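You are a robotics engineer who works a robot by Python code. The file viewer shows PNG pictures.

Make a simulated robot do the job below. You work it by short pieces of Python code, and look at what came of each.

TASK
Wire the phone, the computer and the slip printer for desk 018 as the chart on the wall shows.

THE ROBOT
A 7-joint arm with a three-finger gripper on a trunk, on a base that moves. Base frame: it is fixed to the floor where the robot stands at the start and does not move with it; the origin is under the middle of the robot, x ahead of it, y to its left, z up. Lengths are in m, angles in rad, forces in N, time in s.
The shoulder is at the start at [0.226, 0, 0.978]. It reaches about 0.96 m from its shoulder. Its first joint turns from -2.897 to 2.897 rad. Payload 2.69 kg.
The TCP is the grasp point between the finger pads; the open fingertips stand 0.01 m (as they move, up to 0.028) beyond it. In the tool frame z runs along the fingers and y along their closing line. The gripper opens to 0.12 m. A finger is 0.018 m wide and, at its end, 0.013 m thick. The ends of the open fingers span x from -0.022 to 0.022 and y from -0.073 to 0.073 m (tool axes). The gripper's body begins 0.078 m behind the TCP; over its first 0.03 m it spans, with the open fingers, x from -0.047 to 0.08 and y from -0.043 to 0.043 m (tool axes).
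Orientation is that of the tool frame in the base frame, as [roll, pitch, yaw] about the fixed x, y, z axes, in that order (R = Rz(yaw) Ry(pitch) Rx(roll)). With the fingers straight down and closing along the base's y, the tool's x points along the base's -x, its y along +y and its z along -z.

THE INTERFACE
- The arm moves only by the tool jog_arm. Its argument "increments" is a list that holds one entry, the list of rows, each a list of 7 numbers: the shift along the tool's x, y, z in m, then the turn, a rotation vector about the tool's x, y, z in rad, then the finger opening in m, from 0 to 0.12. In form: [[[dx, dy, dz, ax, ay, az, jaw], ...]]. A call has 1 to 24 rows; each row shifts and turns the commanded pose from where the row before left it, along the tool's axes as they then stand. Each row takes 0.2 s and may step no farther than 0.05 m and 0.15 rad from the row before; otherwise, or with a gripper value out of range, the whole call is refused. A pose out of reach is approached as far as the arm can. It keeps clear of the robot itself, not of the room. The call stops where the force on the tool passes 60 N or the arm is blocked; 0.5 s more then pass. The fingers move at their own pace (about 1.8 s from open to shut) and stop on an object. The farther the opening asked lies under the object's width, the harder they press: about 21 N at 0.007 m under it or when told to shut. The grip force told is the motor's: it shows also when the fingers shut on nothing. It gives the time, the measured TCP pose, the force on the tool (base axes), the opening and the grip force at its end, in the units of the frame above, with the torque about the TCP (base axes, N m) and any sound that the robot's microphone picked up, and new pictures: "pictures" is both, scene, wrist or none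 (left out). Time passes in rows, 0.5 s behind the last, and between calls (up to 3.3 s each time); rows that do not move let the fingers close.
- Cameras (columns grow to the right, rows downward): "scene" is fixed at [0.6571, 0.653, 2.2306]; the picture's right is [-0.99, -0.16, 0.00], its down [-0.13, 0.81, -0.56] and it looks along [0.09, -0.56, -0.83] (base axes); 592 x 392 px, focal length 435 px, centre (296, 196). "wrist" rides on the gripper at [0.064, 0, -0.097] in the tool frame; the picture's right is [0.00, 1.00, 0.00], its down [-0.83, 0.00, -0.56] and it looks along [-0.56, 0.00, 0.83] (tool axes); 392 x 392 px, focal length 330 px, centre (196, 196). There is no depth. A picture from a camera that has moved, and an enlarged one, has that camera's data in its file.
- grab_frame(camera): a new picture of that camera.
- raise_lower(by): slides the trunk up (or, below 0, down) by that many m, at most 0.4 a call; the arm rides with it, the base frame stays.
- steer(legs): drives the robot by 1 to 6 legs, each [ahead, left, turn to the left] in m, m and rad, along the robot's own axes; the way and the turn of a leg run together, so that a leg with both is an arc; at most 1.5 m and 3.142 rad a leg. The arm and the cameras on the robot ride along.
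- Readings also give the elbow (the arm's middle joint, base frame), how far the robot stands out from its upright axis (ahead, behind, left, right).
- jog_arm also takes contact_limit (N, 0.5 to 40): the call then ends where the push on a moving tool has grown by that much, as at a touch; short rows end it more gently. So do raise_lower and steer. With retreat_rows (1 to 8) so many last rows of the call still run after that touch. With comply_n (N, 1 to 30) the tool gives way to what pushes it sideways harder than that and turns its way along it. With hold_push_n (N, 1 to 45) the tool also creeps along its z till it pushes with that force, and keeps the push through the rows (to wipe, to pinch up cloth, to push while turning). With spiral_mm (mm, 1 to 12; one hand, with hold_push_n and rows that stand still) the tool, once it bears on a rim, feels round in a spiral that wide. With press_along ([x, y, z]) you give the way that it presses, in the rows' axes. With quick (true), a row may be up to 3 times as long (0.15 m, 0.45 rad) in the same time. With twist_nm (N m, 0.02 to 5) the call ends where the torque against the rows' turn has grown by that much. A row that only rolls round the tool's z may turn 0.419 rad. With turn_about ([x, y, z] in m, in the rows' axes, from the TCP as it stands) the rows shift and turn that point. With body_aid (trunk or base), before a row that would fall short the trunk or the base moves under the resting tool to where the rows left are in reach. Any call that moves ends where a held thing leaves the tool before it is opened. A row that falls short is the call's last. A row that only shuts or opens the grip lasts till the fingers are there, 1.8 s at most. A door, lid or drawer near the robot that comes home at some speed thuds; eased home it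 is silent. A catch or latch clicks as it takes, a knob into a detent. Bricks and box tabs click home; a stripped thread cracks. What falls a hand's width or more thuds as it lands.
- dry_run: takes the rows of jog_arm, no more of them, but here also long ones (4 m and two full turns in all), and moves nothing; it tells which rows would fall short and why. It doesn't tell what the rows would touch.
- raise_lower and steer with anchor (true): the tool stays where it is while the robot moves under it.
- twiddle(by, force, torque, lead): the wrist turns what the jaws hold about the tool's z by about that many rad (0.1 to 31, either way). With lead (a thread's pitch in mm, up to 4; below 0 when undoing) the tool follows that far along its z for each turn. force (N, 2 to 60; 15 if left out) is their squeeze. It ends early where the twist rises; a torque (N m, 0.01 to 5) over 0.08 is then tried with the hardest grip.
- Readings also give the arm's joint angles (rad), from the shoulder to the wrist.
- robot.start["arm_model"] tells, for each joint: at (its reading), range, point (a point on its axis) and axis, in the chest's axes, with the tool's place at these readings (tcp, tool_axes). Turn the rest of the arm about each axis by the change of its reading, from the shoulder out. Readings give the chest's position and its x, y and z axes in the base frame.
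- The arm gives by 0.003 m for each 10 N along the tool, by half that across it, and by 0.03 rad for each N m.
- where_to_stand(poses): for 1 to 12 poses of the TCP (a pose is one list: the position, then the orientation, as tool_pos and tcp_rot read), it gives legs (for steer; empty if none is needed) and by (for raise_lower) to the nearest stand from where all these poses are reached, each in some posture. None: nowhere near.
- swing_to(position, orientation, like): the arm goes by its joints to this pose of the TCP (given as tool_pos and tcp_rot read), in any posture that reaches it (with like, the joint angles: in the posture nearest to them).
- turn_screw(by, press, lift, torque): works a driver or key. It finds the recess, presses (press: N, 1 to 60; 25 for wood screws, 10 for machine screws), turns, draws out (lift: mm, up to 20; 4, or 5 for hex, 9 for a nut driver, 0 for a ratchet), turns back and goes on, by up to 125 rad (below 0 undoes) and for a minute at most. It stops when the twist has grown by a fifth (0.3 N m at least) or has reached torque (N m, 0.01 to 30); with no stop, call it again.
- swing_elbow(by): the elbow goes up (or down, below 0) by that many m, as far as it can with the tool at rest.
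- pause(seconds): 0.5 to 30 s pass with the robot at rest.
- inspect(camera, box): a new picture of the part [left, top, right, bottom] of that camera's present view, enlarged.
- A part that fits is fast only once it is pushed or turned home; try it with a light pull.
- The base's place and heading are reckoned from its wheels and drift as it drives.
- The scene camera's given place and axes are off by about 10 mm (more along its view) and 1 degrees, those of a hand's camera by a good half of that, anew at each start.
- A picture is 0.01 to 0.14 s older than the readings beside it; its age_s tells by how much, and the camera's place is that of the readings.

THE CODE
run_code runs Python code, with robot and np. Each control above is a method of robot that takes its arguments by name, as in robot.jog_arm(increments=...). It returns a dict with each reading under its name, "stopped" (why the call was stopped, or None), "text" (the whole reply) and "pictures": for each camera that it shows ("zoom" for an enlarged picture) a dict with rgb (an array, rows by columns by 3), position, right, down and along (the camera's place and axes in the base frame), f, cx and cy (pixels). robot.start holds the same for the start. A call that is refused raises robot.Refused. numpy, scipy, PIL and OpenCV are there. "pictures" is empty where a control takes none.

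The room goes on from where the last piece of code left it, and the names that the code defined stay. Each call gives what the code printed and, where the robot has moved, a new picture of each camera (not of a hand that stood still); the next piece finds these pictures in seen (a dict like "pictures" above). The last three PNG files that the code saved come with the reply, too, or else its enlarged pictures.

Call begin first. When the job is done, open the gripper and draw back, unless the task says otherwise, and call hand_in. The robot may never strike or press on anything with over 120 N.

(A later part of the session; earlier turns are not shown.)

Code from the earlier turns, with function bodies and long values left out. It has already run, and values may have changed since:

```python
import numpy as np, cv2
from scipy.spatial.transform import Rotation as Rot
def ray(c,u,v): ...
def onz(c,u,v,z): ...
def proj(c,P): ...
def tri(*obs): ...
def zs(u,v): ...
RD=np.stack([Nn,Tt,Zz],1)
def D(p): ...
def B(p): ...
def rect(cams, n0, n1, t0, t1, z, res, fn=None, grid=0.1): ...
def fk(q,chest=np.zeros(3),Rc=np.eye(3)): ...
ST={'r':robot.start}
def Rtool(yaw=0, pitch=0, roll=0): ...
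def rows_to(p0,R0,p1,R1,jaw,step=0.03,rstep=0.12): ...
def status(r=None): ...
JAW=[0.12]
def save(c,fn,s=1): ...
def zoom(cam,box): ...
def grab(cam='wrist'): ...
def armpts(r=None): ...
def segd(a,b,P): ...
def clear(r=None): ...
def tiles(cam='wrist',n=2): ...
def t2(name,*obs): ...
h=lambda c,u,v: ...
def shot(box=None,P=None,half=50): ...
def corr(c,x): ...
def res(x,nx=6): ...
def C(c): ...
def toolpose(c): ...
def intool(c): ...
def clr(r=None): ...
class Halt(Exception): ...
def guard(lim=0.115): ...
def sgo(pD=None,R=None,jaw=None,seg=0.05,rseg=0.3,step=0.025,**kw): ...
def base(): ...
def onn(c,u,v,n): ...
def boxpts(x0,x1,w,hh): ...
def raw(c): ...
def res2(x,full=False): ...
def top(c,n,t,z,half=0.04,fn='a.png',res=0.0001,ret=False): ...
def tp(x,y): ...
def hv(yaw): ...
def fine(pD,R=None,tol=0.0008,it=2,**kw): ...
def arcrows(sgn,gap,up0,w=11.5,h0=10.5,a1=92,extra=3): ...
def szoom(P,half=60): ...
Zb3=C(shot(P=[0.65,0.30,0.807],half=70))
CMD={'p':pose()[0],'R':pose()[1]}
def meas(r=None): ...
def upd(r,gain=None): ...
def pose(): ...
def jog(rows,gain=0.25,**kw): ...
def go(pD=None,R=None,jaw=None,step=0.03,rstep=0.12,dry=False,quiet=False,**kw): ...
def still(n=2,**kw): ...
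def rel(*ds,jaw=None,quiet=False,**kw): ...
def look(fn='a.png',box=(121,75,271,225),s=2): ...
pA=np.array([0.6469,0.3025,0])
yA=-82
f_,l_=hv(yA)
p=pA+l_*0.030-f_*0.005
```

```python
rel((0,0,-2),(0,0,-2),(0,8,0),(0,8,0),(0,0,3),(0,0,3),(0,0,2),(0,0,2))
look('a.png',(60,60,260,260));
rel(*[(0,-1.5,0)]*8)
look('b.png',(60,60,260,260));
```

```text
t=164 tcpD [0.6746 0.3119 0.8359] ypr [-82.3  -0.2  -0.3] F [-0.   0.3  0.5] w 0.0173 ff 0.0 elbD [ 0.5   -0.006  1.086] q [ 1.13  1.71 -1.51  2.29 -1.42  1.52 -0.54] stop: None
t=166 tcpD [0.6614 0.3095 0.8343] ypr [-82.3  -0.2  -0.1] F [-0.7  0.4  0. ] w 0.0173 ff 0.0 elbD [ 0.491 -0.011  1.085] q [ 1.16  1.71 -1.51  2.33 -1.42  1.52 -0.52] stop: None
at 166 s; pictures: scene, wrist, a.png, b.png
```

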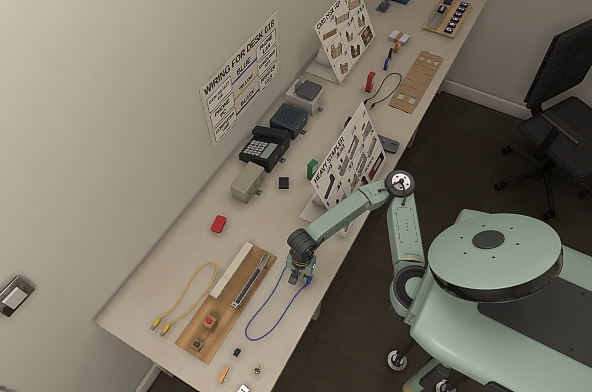

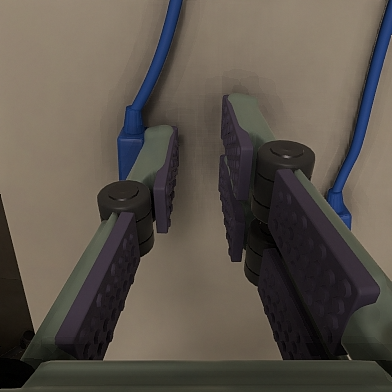

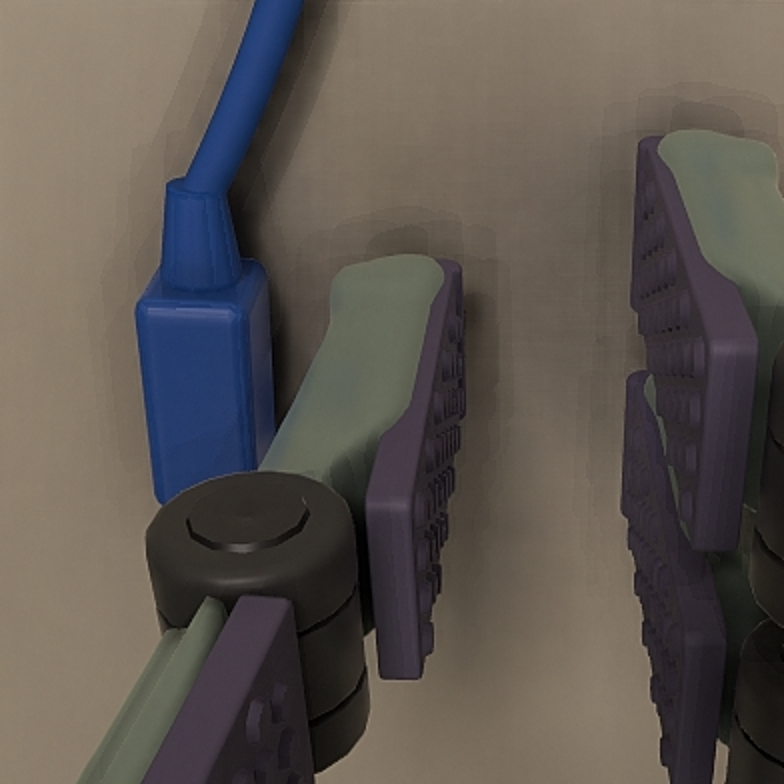

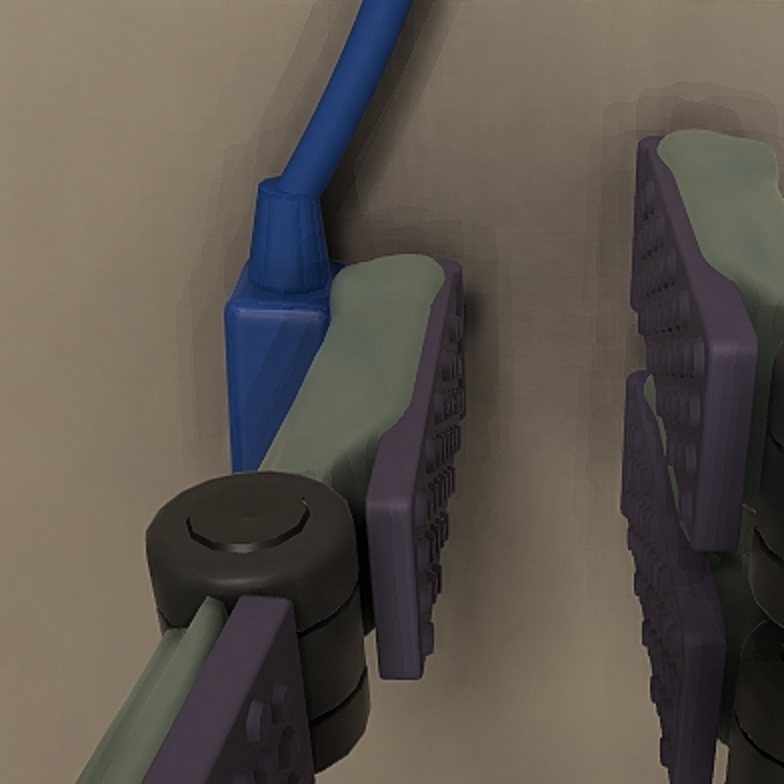

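```python
rel((0,4,0),(0,0,-10),(0,0,-15),(0,0,-15))
go([0.635,0.30,0.88],Rtool(-85),jaw=0.06);still(5)
Zb3=C(shot(P=[0.64,0.30,0.807],half=70))
top(Zb3,0.64,0.30,0.815)
```

```text
t=167 tcpD [0.6651 0.3118 0.8739] ypr [-82.3  -0.2  -0.1] F [0.9 0.1 0.8] w 0.0173 ff 0.1 elbD [ 0.493 -0.006  1.106] q [ 1.15  1.76 -1.41  2.29 -1.32  1.56 -0.54] stop: None
t=168 tcpD [0.6359 0.2997 0.88  ] ypr [-84.6   0.3   0.3] F [-0.9  0.2  0.6] w 0.0594 ff 0.0 elbD [ 0.466 -0.022  1.107] q [ 1.24  1.77 -1.37  2.39 -1.3   1.56 -0.48] stop: None
at 169 s; pictures: scene, wrist, a.png
```

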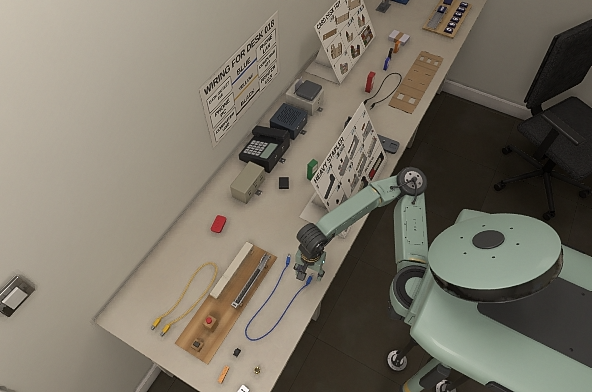

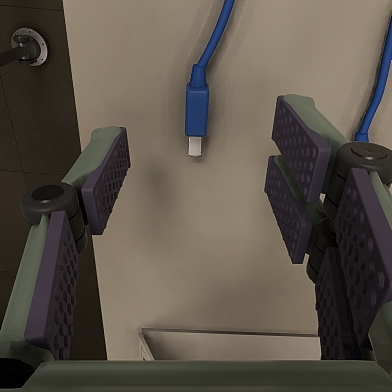

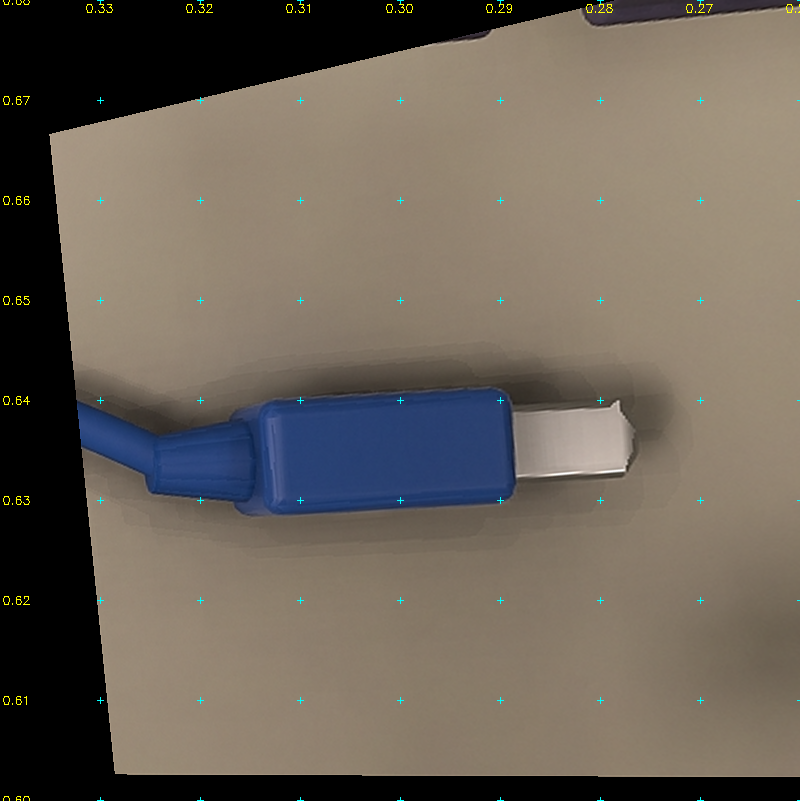

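```python
pA=np.array([0.6350,0.3012,0]);yA=-87;f_,l_=hv(yA)
p=pA-l_*0.0115
go(p+[0,0,0.86],Rtool(yA),jaw=0.04);still(4)
go(p+[0,0,0.845],Rtool(yA),step=0.008)
go(p+[0,0,0.838],Rtool(yA),step=0.003)
look('a.png',(110,60,310,260));
rel(*arcrows(-1,2.7,0.0,extra=2))
look('b.png',(110,60,310,260));
```

```text
t=170 tcpD [0.6228 0.2995 0.8595] ypr [-86.7  -0.3  -0.1] F [ 0.7 -0.6 -0.7] w 0.0399 ff 0.1 elbD [ 0.459 -0.025  1.103] q [ 1.26  1.75 -1.42  2.44 -1.34  1.53 -0.43] stop: None
t=171 tcpD [0.6257 0.3002 0.8445] ypr [-87.1  -0.1  -0.1] F [-0.2  0.5 -0.4] w 0.0399 ff 0.0 elbD [ 0.464 -0.025  1.094] q [ 1.25  1.74 -1.46  2.44 -1.38  1.52 -0.41] stop: None
t=172 tcpD [0.6238 0.2991 0.8381] ypr [-87.1  -0.2  -0.1] F [-0.2 -0.6  0.3] w 0.0399 ff 0.0 elbD [ 0.462 -0.024  1.091] q [ 1.25  1.73 -1.48  2.44 -1.4   1.51 -0.41] stop: None
t=176 tcpD [0.6057 0.2999 0.8438] ypr [-87.1   0.1   0.5] F [0.2 0.2 2.4] w 0.0399 ff 0.5 elbD [ 0.456 -0.028  1.094] q [ 1.28  1.74 -1.45  2.5  -1.39  1.51 -0.38] stop: None
at 175 s; pictures: scene, wrist, a.png, b.png
```

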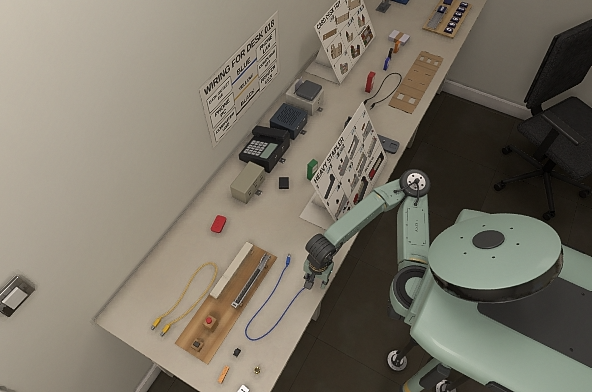

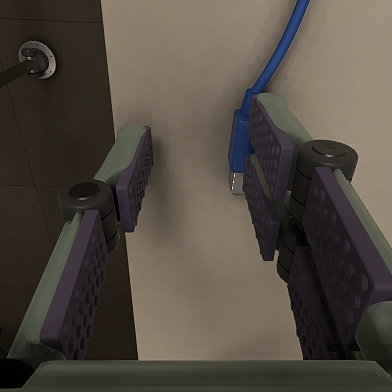

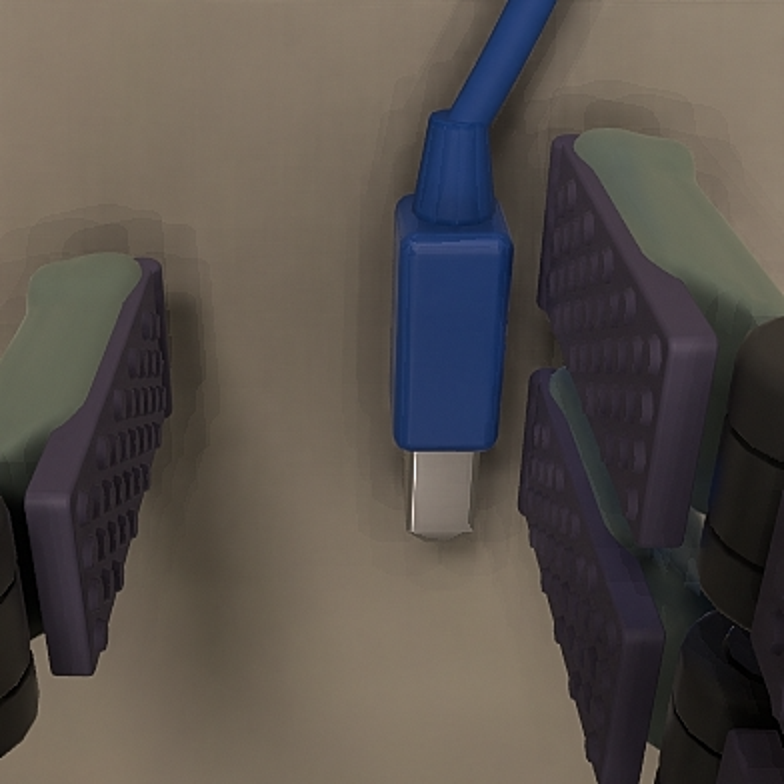

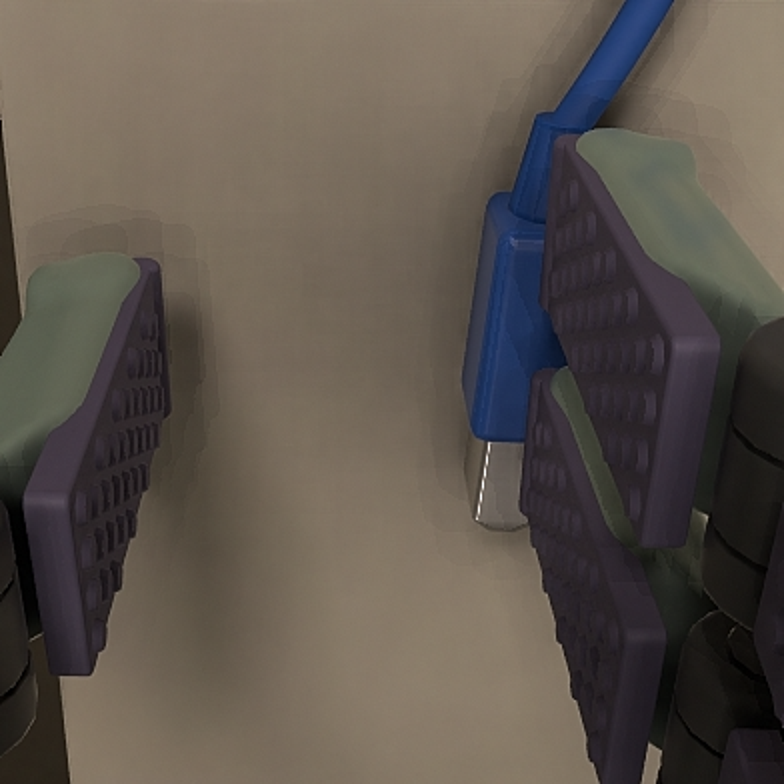

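```python
rel((0,0,-2),(0,0,-3),(0,0,-10),(0,0,-15),(0,0,-15))
sgo([0.68,0.42,0.93],Rtool(-110),jaw=0.07)
sgo([0.69,0.56,0.90],Rtool(-180));still(2)
c=C(grab())
top(c,0.68,0.56,0.802,half=0.08,res=0.0002)
```

```text
t=177 tcpD [0.6053 0.2988 0.8882] ypr [-87.    0.2   0.3] F [ 0.5  0.1 -0.3] w 0.0399 ff 0.1 elbD [ 0.45  -0.027  1.118] q [ 1.29  1.78 -1.31  2.47 -1.25  1.56 -0.4 ] stop: None
t=179 tcpD [0.6773 0.4206 0.933 ] ypr [-109.8    0.1    0. ] F [ 1.   0.4 -0.4] w 0.0696 ff 0.1 elbD [0.573 0.076 1.152] q [ 0.83  1.9  -1.35  2.14 -1.18  1.57  0.13] stop: None
  min clear arm 0.197 hand 0.207
t=183 tcpD [0.691  0.5598 0.8996] ypr [179.7   0.2   0. ] F [0.1 0.4 0.3] w 0.0696 ff 0.0 elbD [0.649 0.202 1.139] q [ 0.4   1.88 -1.5   1.92 -1.26  1.53  1.54] stop: None
  min clear arm 0.164 hand 0.320
at 183 s; pictures: scene, wrist, a.png
```

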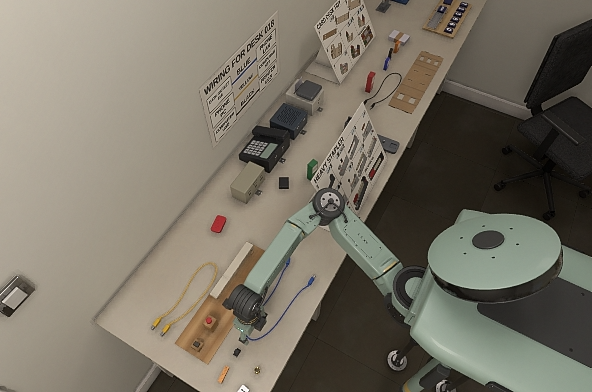

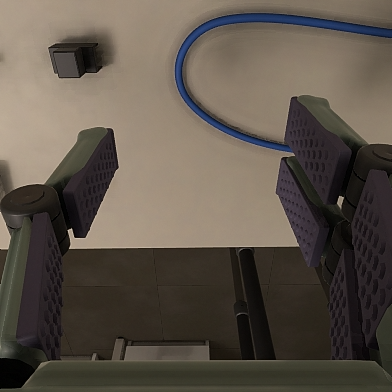

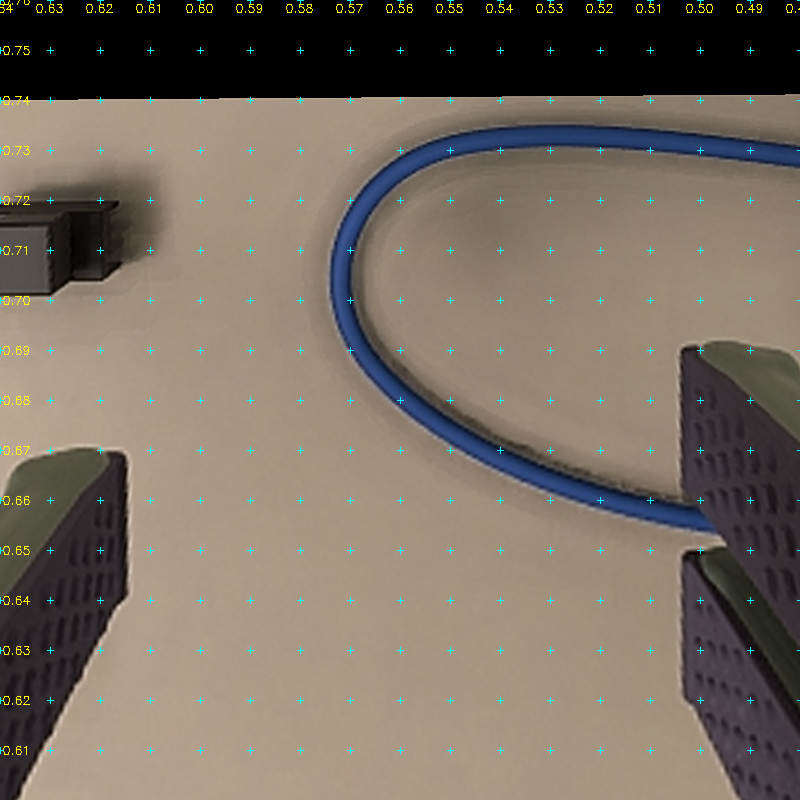

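```python
p=np.array([0.7025,0.568,0])
go(p+[0,0,0.865],Rtool(-188),jaw=0.03);still(5)
go(p+[0,0,0.84],Rtool(-188),step=0.008)
look('a.png',(96,50,296,250))
r=go(p+[0,0,0.824],Rtool(-188),step=0.003,contact_limit=2.0)
rel((0,0,-1.2))
rel((0,0,0),jaw=0.0);still(2);status()
look('b.png',(96,50,296,250));
```

```text
t=184 tcpD [0.7032 0.5666 0.8657] ypr [172.1  -0.2  -0.2] F [-0.1 -0.3  0.2] w 0.0296 ff 0.6 elbD [0.65  0.205 1.127] q [ 0.38  1.85 -1.58  1.9  -1.31  1.46  1.66] stop: None
t=186 tcpD [0.7031 0.569  0.839 ] ypr [172.1  -0.3  -0.2] F [ 0.7  0.5 -0.5] w 0.0296 ff 0.0 elbD [0.656 0.209 1.118] q [ 0.36  1.82 -1.63  1.91 -1.36  1.43  1.67] stop: None
t=188 tcpD [0.703  0.569  0.8308] ypr [172.1  -0.3  -0.2] F [ 1.1 -0.2  1.9] w 0.0296 ff 0.0 elbD [0.653 0.212 1.113] q [ 0.36  1.81 -1.65  1.91 -1.37  1.42  1.68] stop: stopped in row 5: the force on the tool changed by as much as was asked; the commanded pose now lies on the row's line, as far along as the tool got
t=188 tcpD [0.7033 0.5681 0.8317] ypr [172.1  -0.3  -0.3] F [-0.3  0.6  0.4] w 0.0296 ff 0.1 elbD [0.653 0.212 1.113] q [ 0.36  1.81 -1.64  1.91 -1.37  1.42  1.68] stop: None
t=189 tcpD [0.7033 0.5681 0.8317] ypr [172.1   0.3   0.1] F [-0.  -0.5  0. ] w 0.0 ff 13.9 elbD [0.657 0.212 1.114] q [ 0.36  1.81 -1.64  1.9  -1.36  1.43  1.67] stop: None
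t=190 tcpD [0.7033 0.5681 0.8318] ypr [172.1   0.3  -0. ] F [0.  0.4 0.4] w 0.0 ff 17.5 elbD [0.657 0.212 1.114] q [ 0.36  1.81 -1.64  1.9  -1.36  1.43  1.67] stop: None
at 190 s; pictures: scene, wrist, a.png, b.png
```

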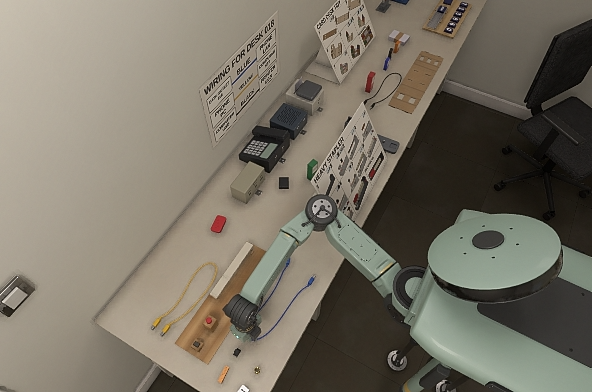

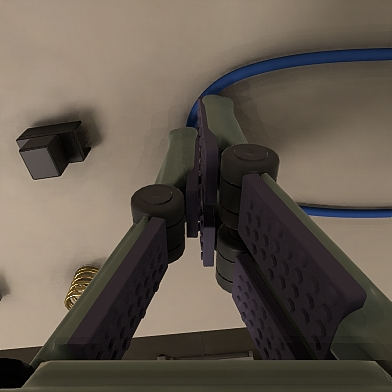

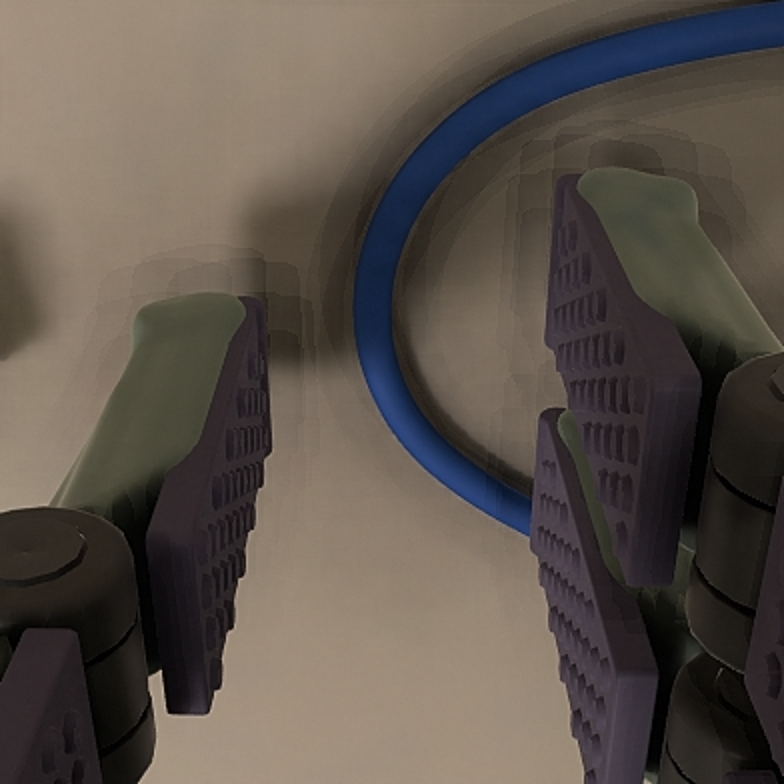

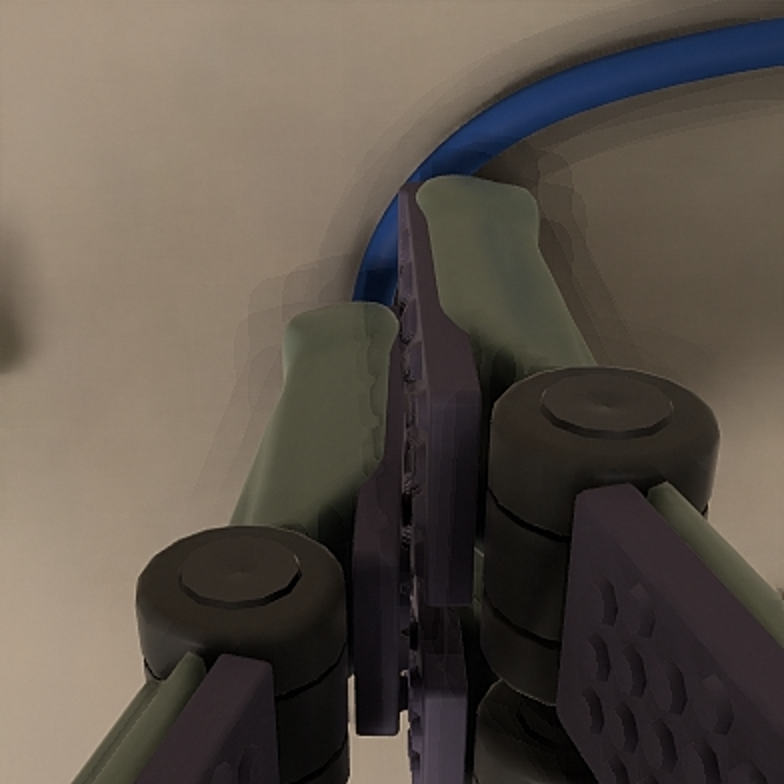

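```python
rel((0,0,-4),jaw=0.0)
rel((0,0,0),jaw=0.028);still(2)
rel((-1,2,0))
r=rel(*[(0,0,1.5)]*8,contact_limit=4.0)
r=still(4);status()
look('a.png',(96,50,296,250));
```

```text
t=190 tcpD [0.702  0.568  0.8354] ypr [172.1   0.3  -0. ] F [0.1 0.3 0.5] w 0.0 ff 16.6 elbD [0.655 0.218 1.114] q [ 0.36  1.82 -1.64  1.91 -1.36  1.43  1.67] stop: None
t=191 tcpD [0.702  0.5679 0.8354] ypr [172.1   0.3  -0. ] F [ 0.2 -0.5  1.1] w 0.0281 ff 0.4 elbD [0.655 0.218 1.114] q [ 0.36  1.82 -1.64  1.91 -1.36  1.43  1.67] stop: None
t=192 tcpD [0.6995 0.5671 0.836 ] ypr [172.1   0.2  -0. ] F [-0.5 -0.1  1.2] w 0.0281 ff 0.1 elbD [0.656 0.211 1.112] q [ 0.36  1.82 -1.64  1.92 -1.36  1.43  1.68] stop: None
t=193 tcpD [0.7014 0.5657 0.831 ] ypr [172.2   0.3   0.1] F [-0.  -0.8  0.8] w 0.0281 ff 0.2 elbD [0.657 0.213 1.114] q [ 0.36  1.81 -1.64  1.92 -1.36  1.42  1.68] stop: stopped in row 4: the force on the tool changed by as much as was asked; the commanded pose now lies on the row's line, as far along as the tool got
t=194 tcpD [0.7014 0.5656 0.8311] ypr [172.2   0.3   0.1] F [-0.6  0.1  0.6] w 0.0281 ff 0.5 elbD [0.657 0.213 1.114] q [ 0.36  1.81 -1.64  1.92 -1.36  1.42  1.68] stop: None
at 194 s; pictures: scene, wrist, a.png
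```

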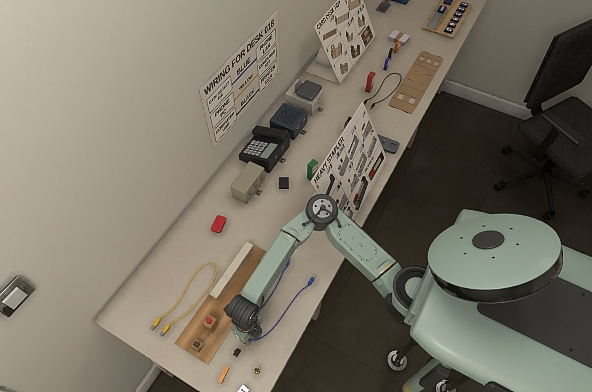

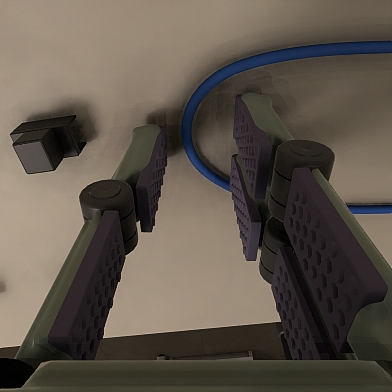

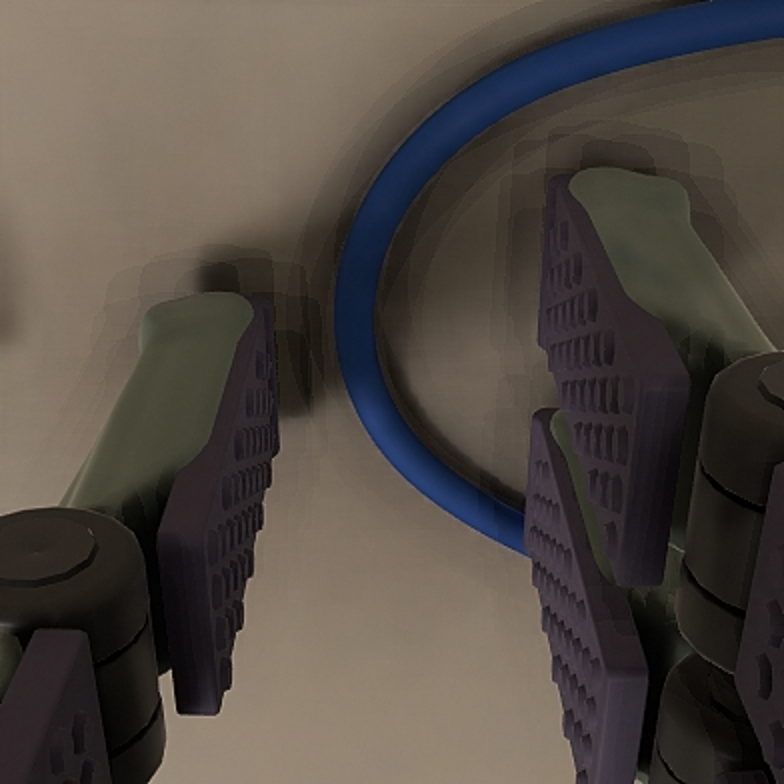

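```python
rel((0,0,-3),(6.5,1.5,0))
r=rel(*[(0,0,1.5)]*8,contact_limit=4.0)
r=still(4);status()
look('a.png',(96,50,296,250));
```

```text
t=195 tcpD [0.7078 0.5645 0.8353] ypr [172.2   0.3  -0. ] F [0.4 0.1 0.4] w 0.0281 ff 0.1 elbD [0.655 0.211 1.116] q [ 0.37  1.82 -1.64  1.9  -1.36  1.43  1.66] stop: None
t=197 tcpD [0.7082 0.5641 0.8287] ypr [172.1   0.2  -0. ] F [-0.8 -0.8 -0.1] w 0.0281 ff 0.1 elbD [0.657 0.21  1.114] q [ 0.37  1.81 -1.65  1.9  -1.37  1.42  1.66] stop: stopped in row 7: the force on the tool changed by as much as was asked; the commanded pose now lies on the row's line, as far along as the tool got
t=198 tcpD [0.7082 0.5641 0.8288] ypr [172.1   0.3  -0. ] F [-0.5  1.2 -0.4] w 0.0281 ff 0.2 elbD [0.657 0.21  1.114] q [ 0.37  1.81 -1.65  1.9  -1.37  1.42  1.66] stop: None
at 198 s; pictures: scene, wrist, a.png
```

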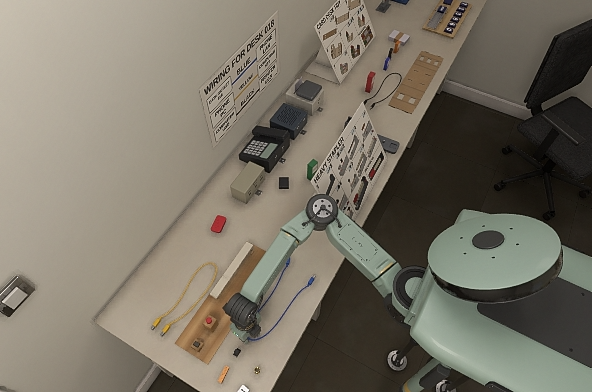

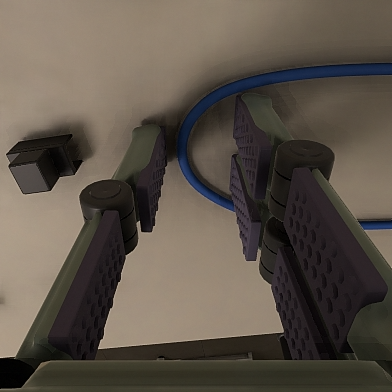

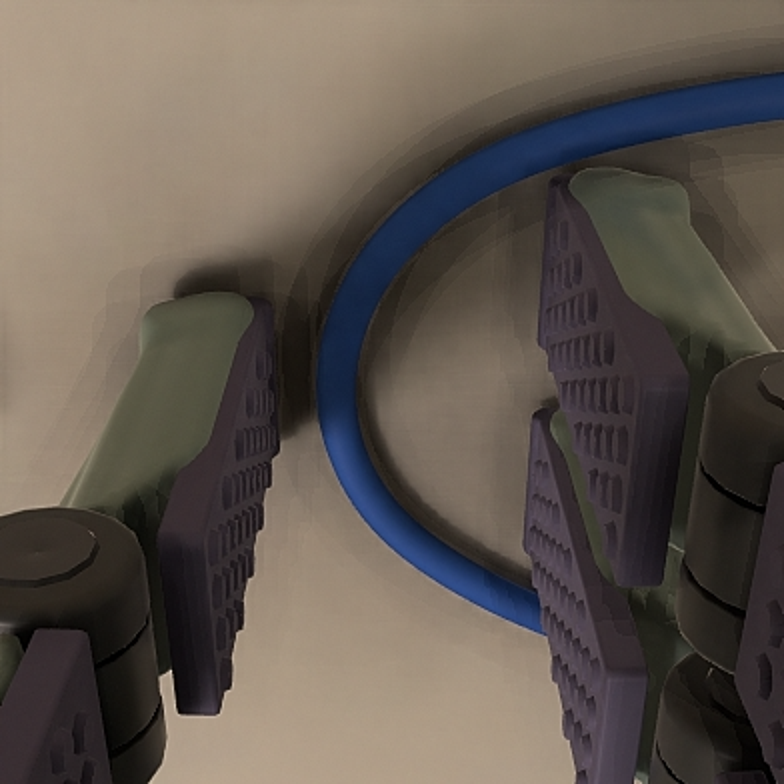

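```python
rel((0,-2,0),(0,-1.5,0.3))
rel((0,0,0),jaw=0.0);still(2);status()
look('a.png',(96,50,296,250));
if ST['r']['width']>0.001:
    sgo([0.705,0.53,0.93],Rtool(-188),step=0.012);still(2)
    z=szoom([0.68,0.42,0.85],80);save(z,'b.png',1.5)
```

```text
t=198 tcpD [0.7074 0.5683 0.8286] ypr [172.1   0.2  -0. ] F [ 0.8 -1.1  2.2] w 0.0281 ff 0.1 elbD [0.658 0.214 1.109] q [ 0.36  1.81 -1.66  1.9  -1.37  1.42  1.66] stop: None
t=200 tcpD [0.7075 0.5676 0.8283] ypr [172.  -0.   0.] F [0.3 0.2 0.9] w 0.0038 ff 21.0 elbD [0.658 0.214 1.109] q [ 0.36  1.81 -1.66  1.9  -1.37  1.42  1.66] stop: None
t=201 tcpD [0.7074 0.5677 0.8285] ypr [172.  -0.   0.] F [-0.3  0.8  0.5] w 0.0041 ff 19.9 elbD [0.658 0.214 1.109] q [ 0.36  1.81 -1.66  1.9  -1.37  1.42  1.66] stop: None
t=204 tcpD [0.7029 0.5293 0.9307] ypr [172.1  -0.    0. ] F [-0.2  0.8 -0.4] w 0.0037 ff 20.7 elbD [0.627 0.175 1.16 ] q [ 0.49  1.93 -1.46  1.92 -1.19  1.55  1.59] stop: None
  min clear arm 0.160 hand 0.420
at 205 s; pictures: scene, wrist, a.png, b.png
```

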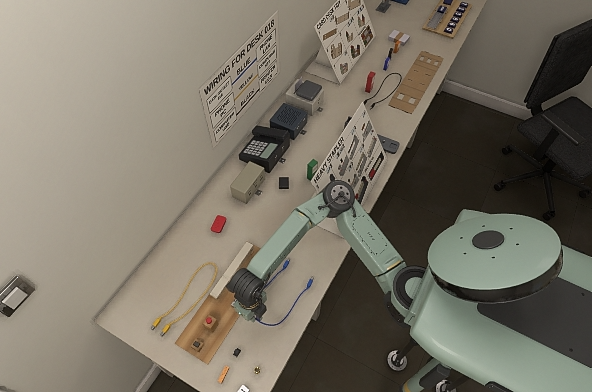

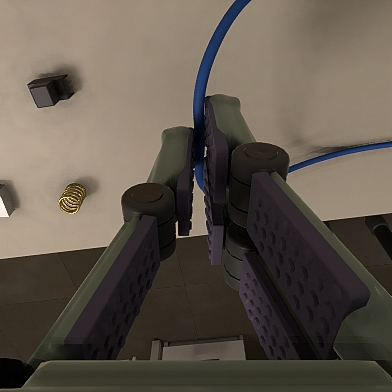

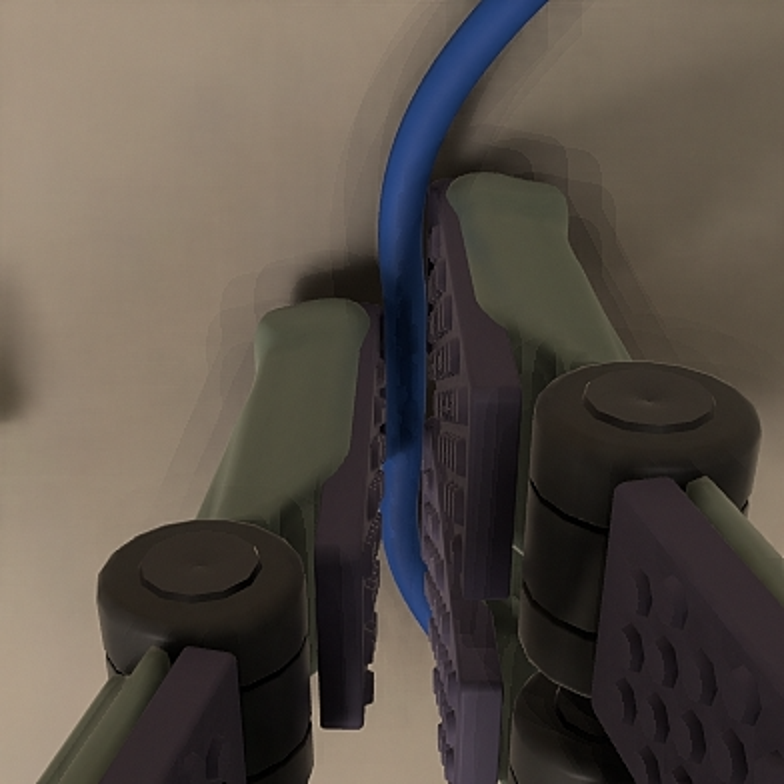

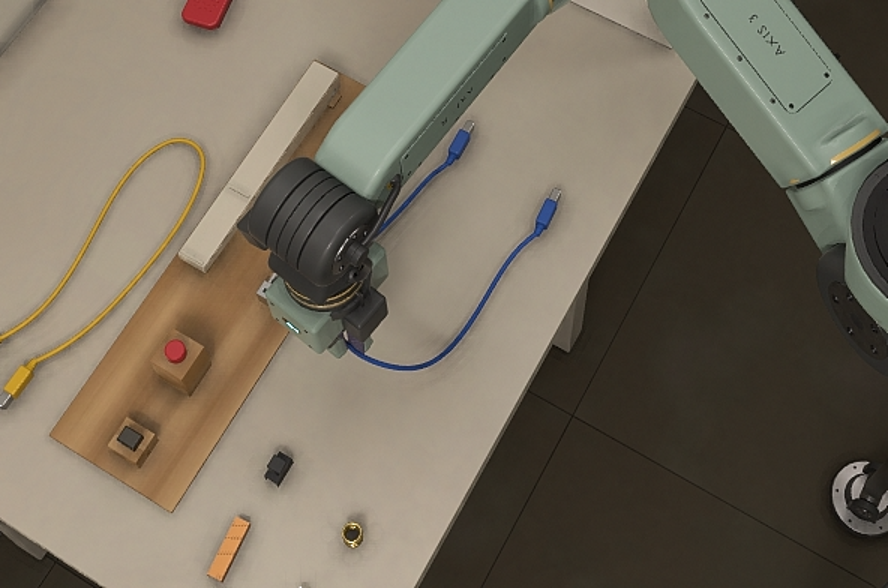

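```python
sgo([0.695,0.44,1.04],Rtool(-185),step=0.015)
sgo([0.69,0.33,1.12],Rtool(-180),step=0.015);still(2)
z=szoom([0.68,0.32,0.92],80);save(z,'a.png',1.5)
go([0.69,0.28,1.17],Rtool(-180),dry=True)
go([0.69,0.28,1.19],Rtool(-180,0,15),dry=True)
print(RD.T@Rtool(-180,0,15))
```

```text
t=208 tcpD [0.6966 0.4389 1.0389] ypr [174.7  -0.2  -0.1] F [-0.   0.4 -0.3] w 0.0037 ff 20.9 elbD [0.584 0.107 1.176] q [ 0.72  1.96 -1.16  1.91 -1.06  1.79  1.43] stop: None
  min clear arm 0.180 hand 0.343
t=211 tcpD [0.6878 0.3313 1.1198] ypr [179.9  -0.1  -0. ] F [-0.3 -0.1  0.7] w 0.0037 ff 21.2 elbD [0.519 0.048 1.196] q [ 0.98  2.   -0.97  1.83 -0.96  1.97  1.12] stop: None
  min clear arm 0.208 hand 0.248
every row is in reach
would fall short: row 1, 2 (row 1: joint 2, 6 at its end (1 is at the shoulder); short by 0.003 m and 0.017 rad; another posture of the arm reaches the last pose; with body_aid the robot looks for a place from which the rows are in reach)
[[ 1.      0.      0.    ]
 [ 0.     -0.9659 -0.2588]
 [ 0.      0.2588 -0.9659]]
at 211 s; pictures: scene, wrist, a.png
```

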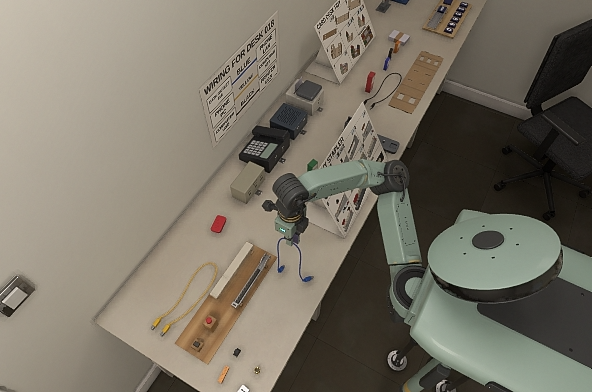

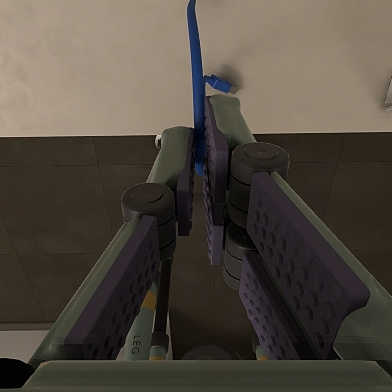

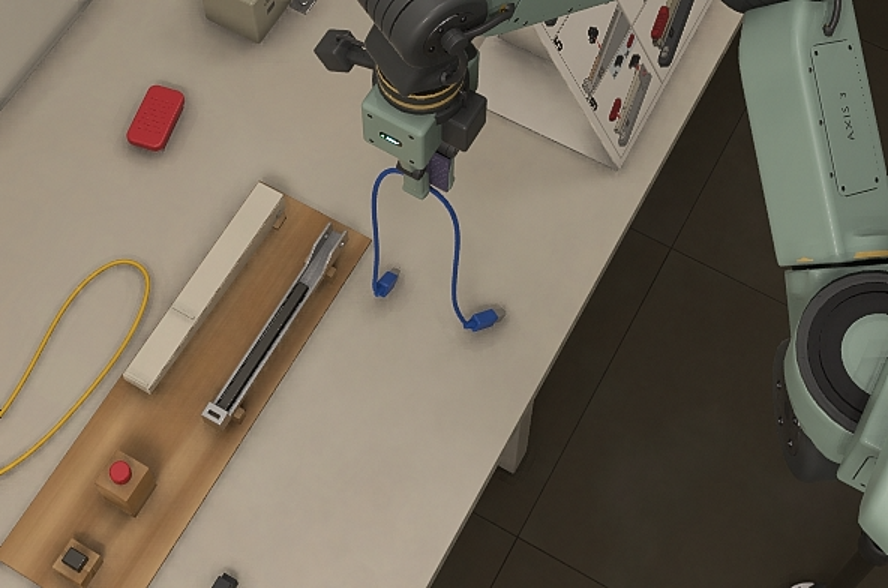

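```python
sgo([0.69,0.29,1.165],Rtool(-180),step=0.012)
sgo([0.72,0.21,1.165],Rtool(-150),step=0.012)
sgo([0.92,0.195,1.16],Rtool(-90),step=0.012);still(6)
z=szoom([0.9,0.2,0.95],80);save(z,'a.png',1.5)
```

```text
t=213 tcpD [0.6885 0.2892 1.1644] ypr [179.9  -0.1  -0. ] F [ 0.3  0.3 -0.5] w 0.0037 ff 21.0 elbD [0.486 0.046 1.222] q [ 1.08  2.08 -0.95  1.71 -0.91  2.02  0.97] stop: None
  min clear arm 0.262 hand 0.225
t=215 tcpD [0.7183 0.2098 1.1642] ypr [-150.1   -0.1    0.3] F [ 0.7  0.1 -0.7] w 0.0037 ff 20.3 elbD [0.454 0.029 1.231] q [ 1.2   2.1  -1.04  1.59 -0.97  2.01  0.17] stop: None
  min clear arm 0.300 hand 0.151
t=220 tcpD [0.9185 0.1953 1.1599] ypr [-89.8  -0.1   0.8] F [-0.1 -0.1 -0.2] w 0.0041 ff 20.9 elbD [0.596 0.182 1.23 ] q [ 0.52  2.15 -1.65  0.57 -1.17  2.   -1.44] stop: None
  min clear arm 0.235 hand 0.151
at 222 s; pictures: scene, wrist, a.png
```

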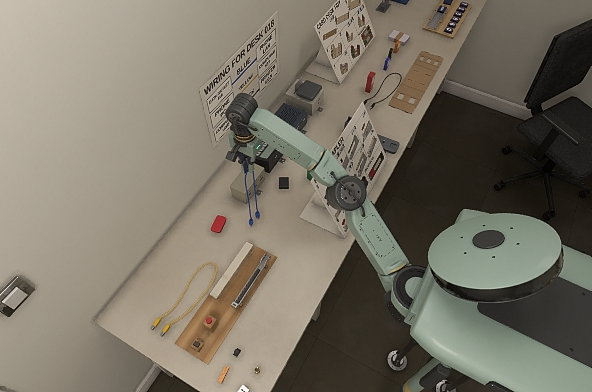

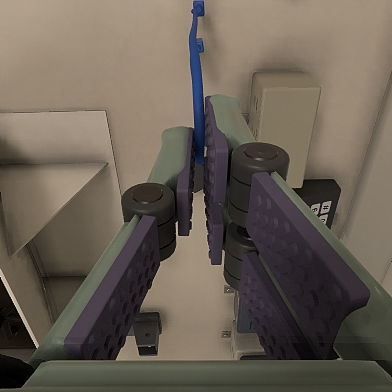

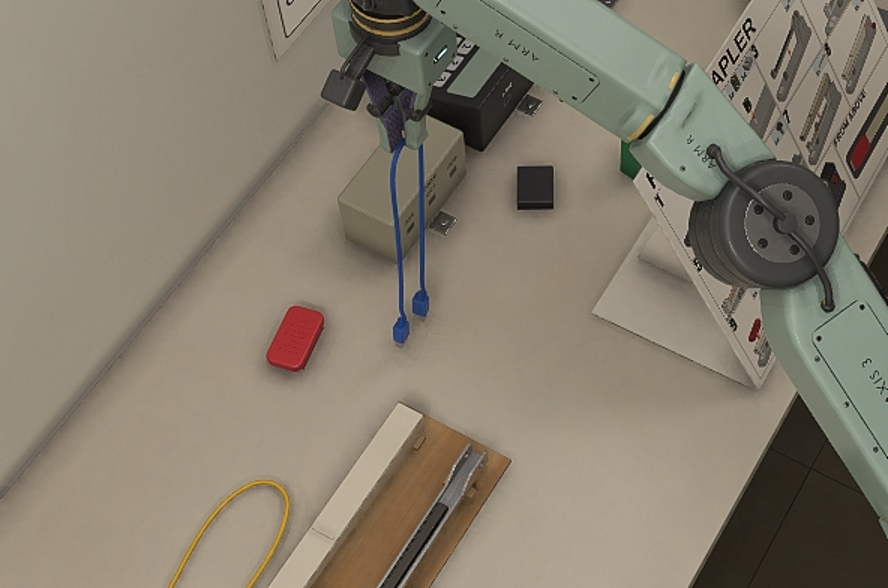

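```python
sgo([0.905,0.20,1.14],Rtool(-90),step=0.008)
sgo([0.865,0.20,1.115],Rtool(-90),step=0.01)
z=szoom([0.87,0.2,0.92],80);save(z,'a.png',1.5)
sgo([0.77,0.20,1.04],Rtool(-90),step=0.012)
z=szoom([0.85,0.2,0.9],80);save(z,'b.png',1.5)
```

```text
t=227 tcpD [0.9039 0.2006 1.1397] ypr [-89.9  -0.2   0.1] F [ 0.9 -0.6 -0.6] w 0.0034 ff 20.9 elbD [0.577 0.146 1.228] q [ 0.65  2.15 -1.59  0.82 -1.11  1.94 -1.31] stop: None
  min clear arm 0.231 hand 0.188
t=229 tcpD [0.8642 0.2011 1.1144] ypr [-89.9  -0.2  -0. ] F [-0.8  0.  -0.2] w 0.0038 ff 21.2 elbD [0.542 0.095 1.223] q [ 0.86  2.13 -1.46  1.14 -1.08  1.88 -1.17] stop: None
  min clear arm 0.228 hand 0.150
t=232 tcpD [0.7723 0.203  1.041 ] ypr [-90.    0.1  -0.4] F [ 0.2  0.6 -0.2] w 0.0035 ff 21.2 elbD [0.473 0.014 1.19 ] q [ 1.17  2.   -1.29  1.7  -1.1   1.78 -0.92] stop: None
  min clear arm 0.204 hand 0.103
at 232 s; pictures: scene, wrist, a.png, b.png
```

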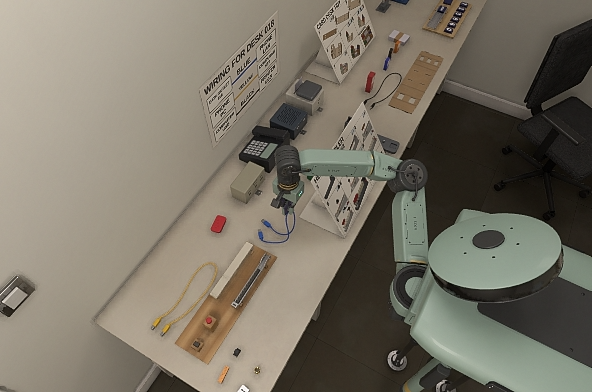

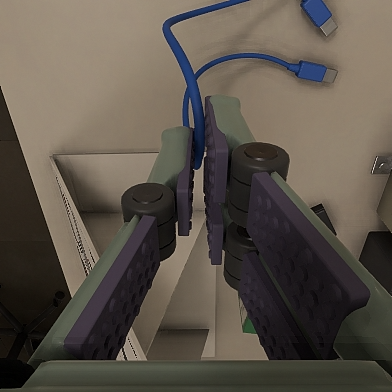

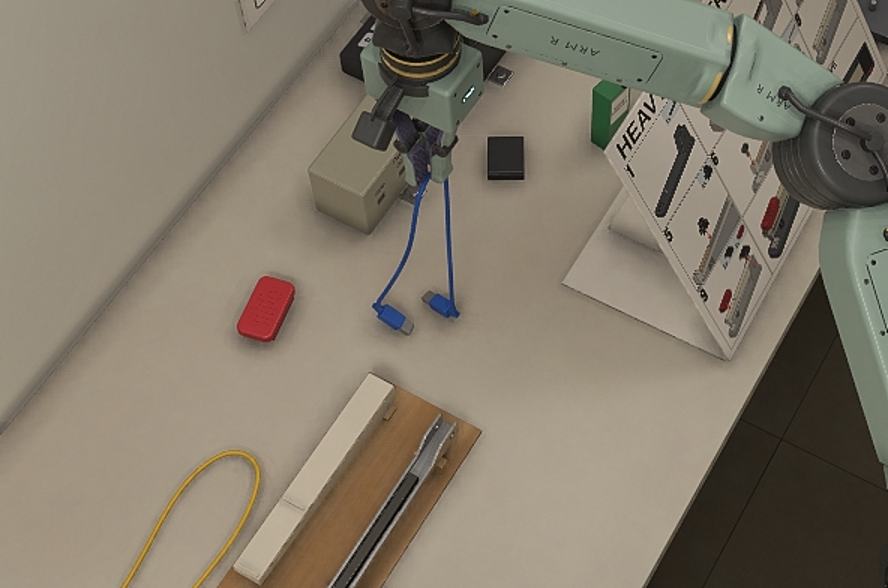

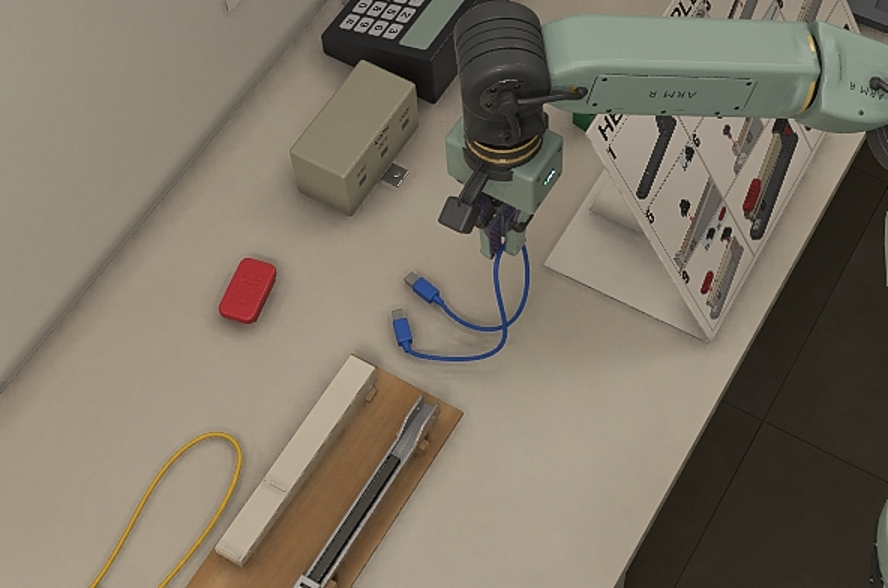

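```python
sgo([0.69,0.205,0.94],Rtool(-90),step=0.012)
z=szoom([0.85,0.2,0.85],60);save(z,'a.png',1.5)
sgo([0.65,0.205,0.87],Rtool(-90),step=0.012)
sgo([0.635,0.205,0.835],Rtool(-90),step=0.008)
z=szoom([0.85,0.2,0.85],60);save(z,'b.png',1.5)
```

```text
t=236 tcpD [0.689  0.2041 0.9397] ypr [-90.  -0.   0.] F [-0.1  0.1 -0.1] w 0.0035 ff 21.0 elbD [ 0.414 -0.029  1.146] q [ 1.39  1.87 -1.32  2.12 -1.19  1.61 -0.78] stop: None
  min clear arm 0.164 hand 0.103
t=238 tcpD [0.6492 0.2054 0.8697] ypr [-90.  -0.   0.] F [ 0.7 -0.1  0.5] w 0.0043 ff 20.9 elbD [ 0.386 -0.044  1.115] q [ 1.47  1.79 -1.44  2.31 -1.32  1.52 -0.71] stop: None
  min clear arm 0.157 hand 0.104
t=240 tcpD [0.6362 0.2055 0.8334] ypr [-90.  -0.   0.] F [0.  0.4 0.6] w 0.0043 ff 21.2 elbD [ 0.381 -0.051  1.097] q [ 1.49  1.76 -1.52  2.37 -1.41  1.47 -0.69] stop: None
  min clear arm 0.153 hand 0.105
at 240 s; pictures: scene, wrist, a.png, b.png
```

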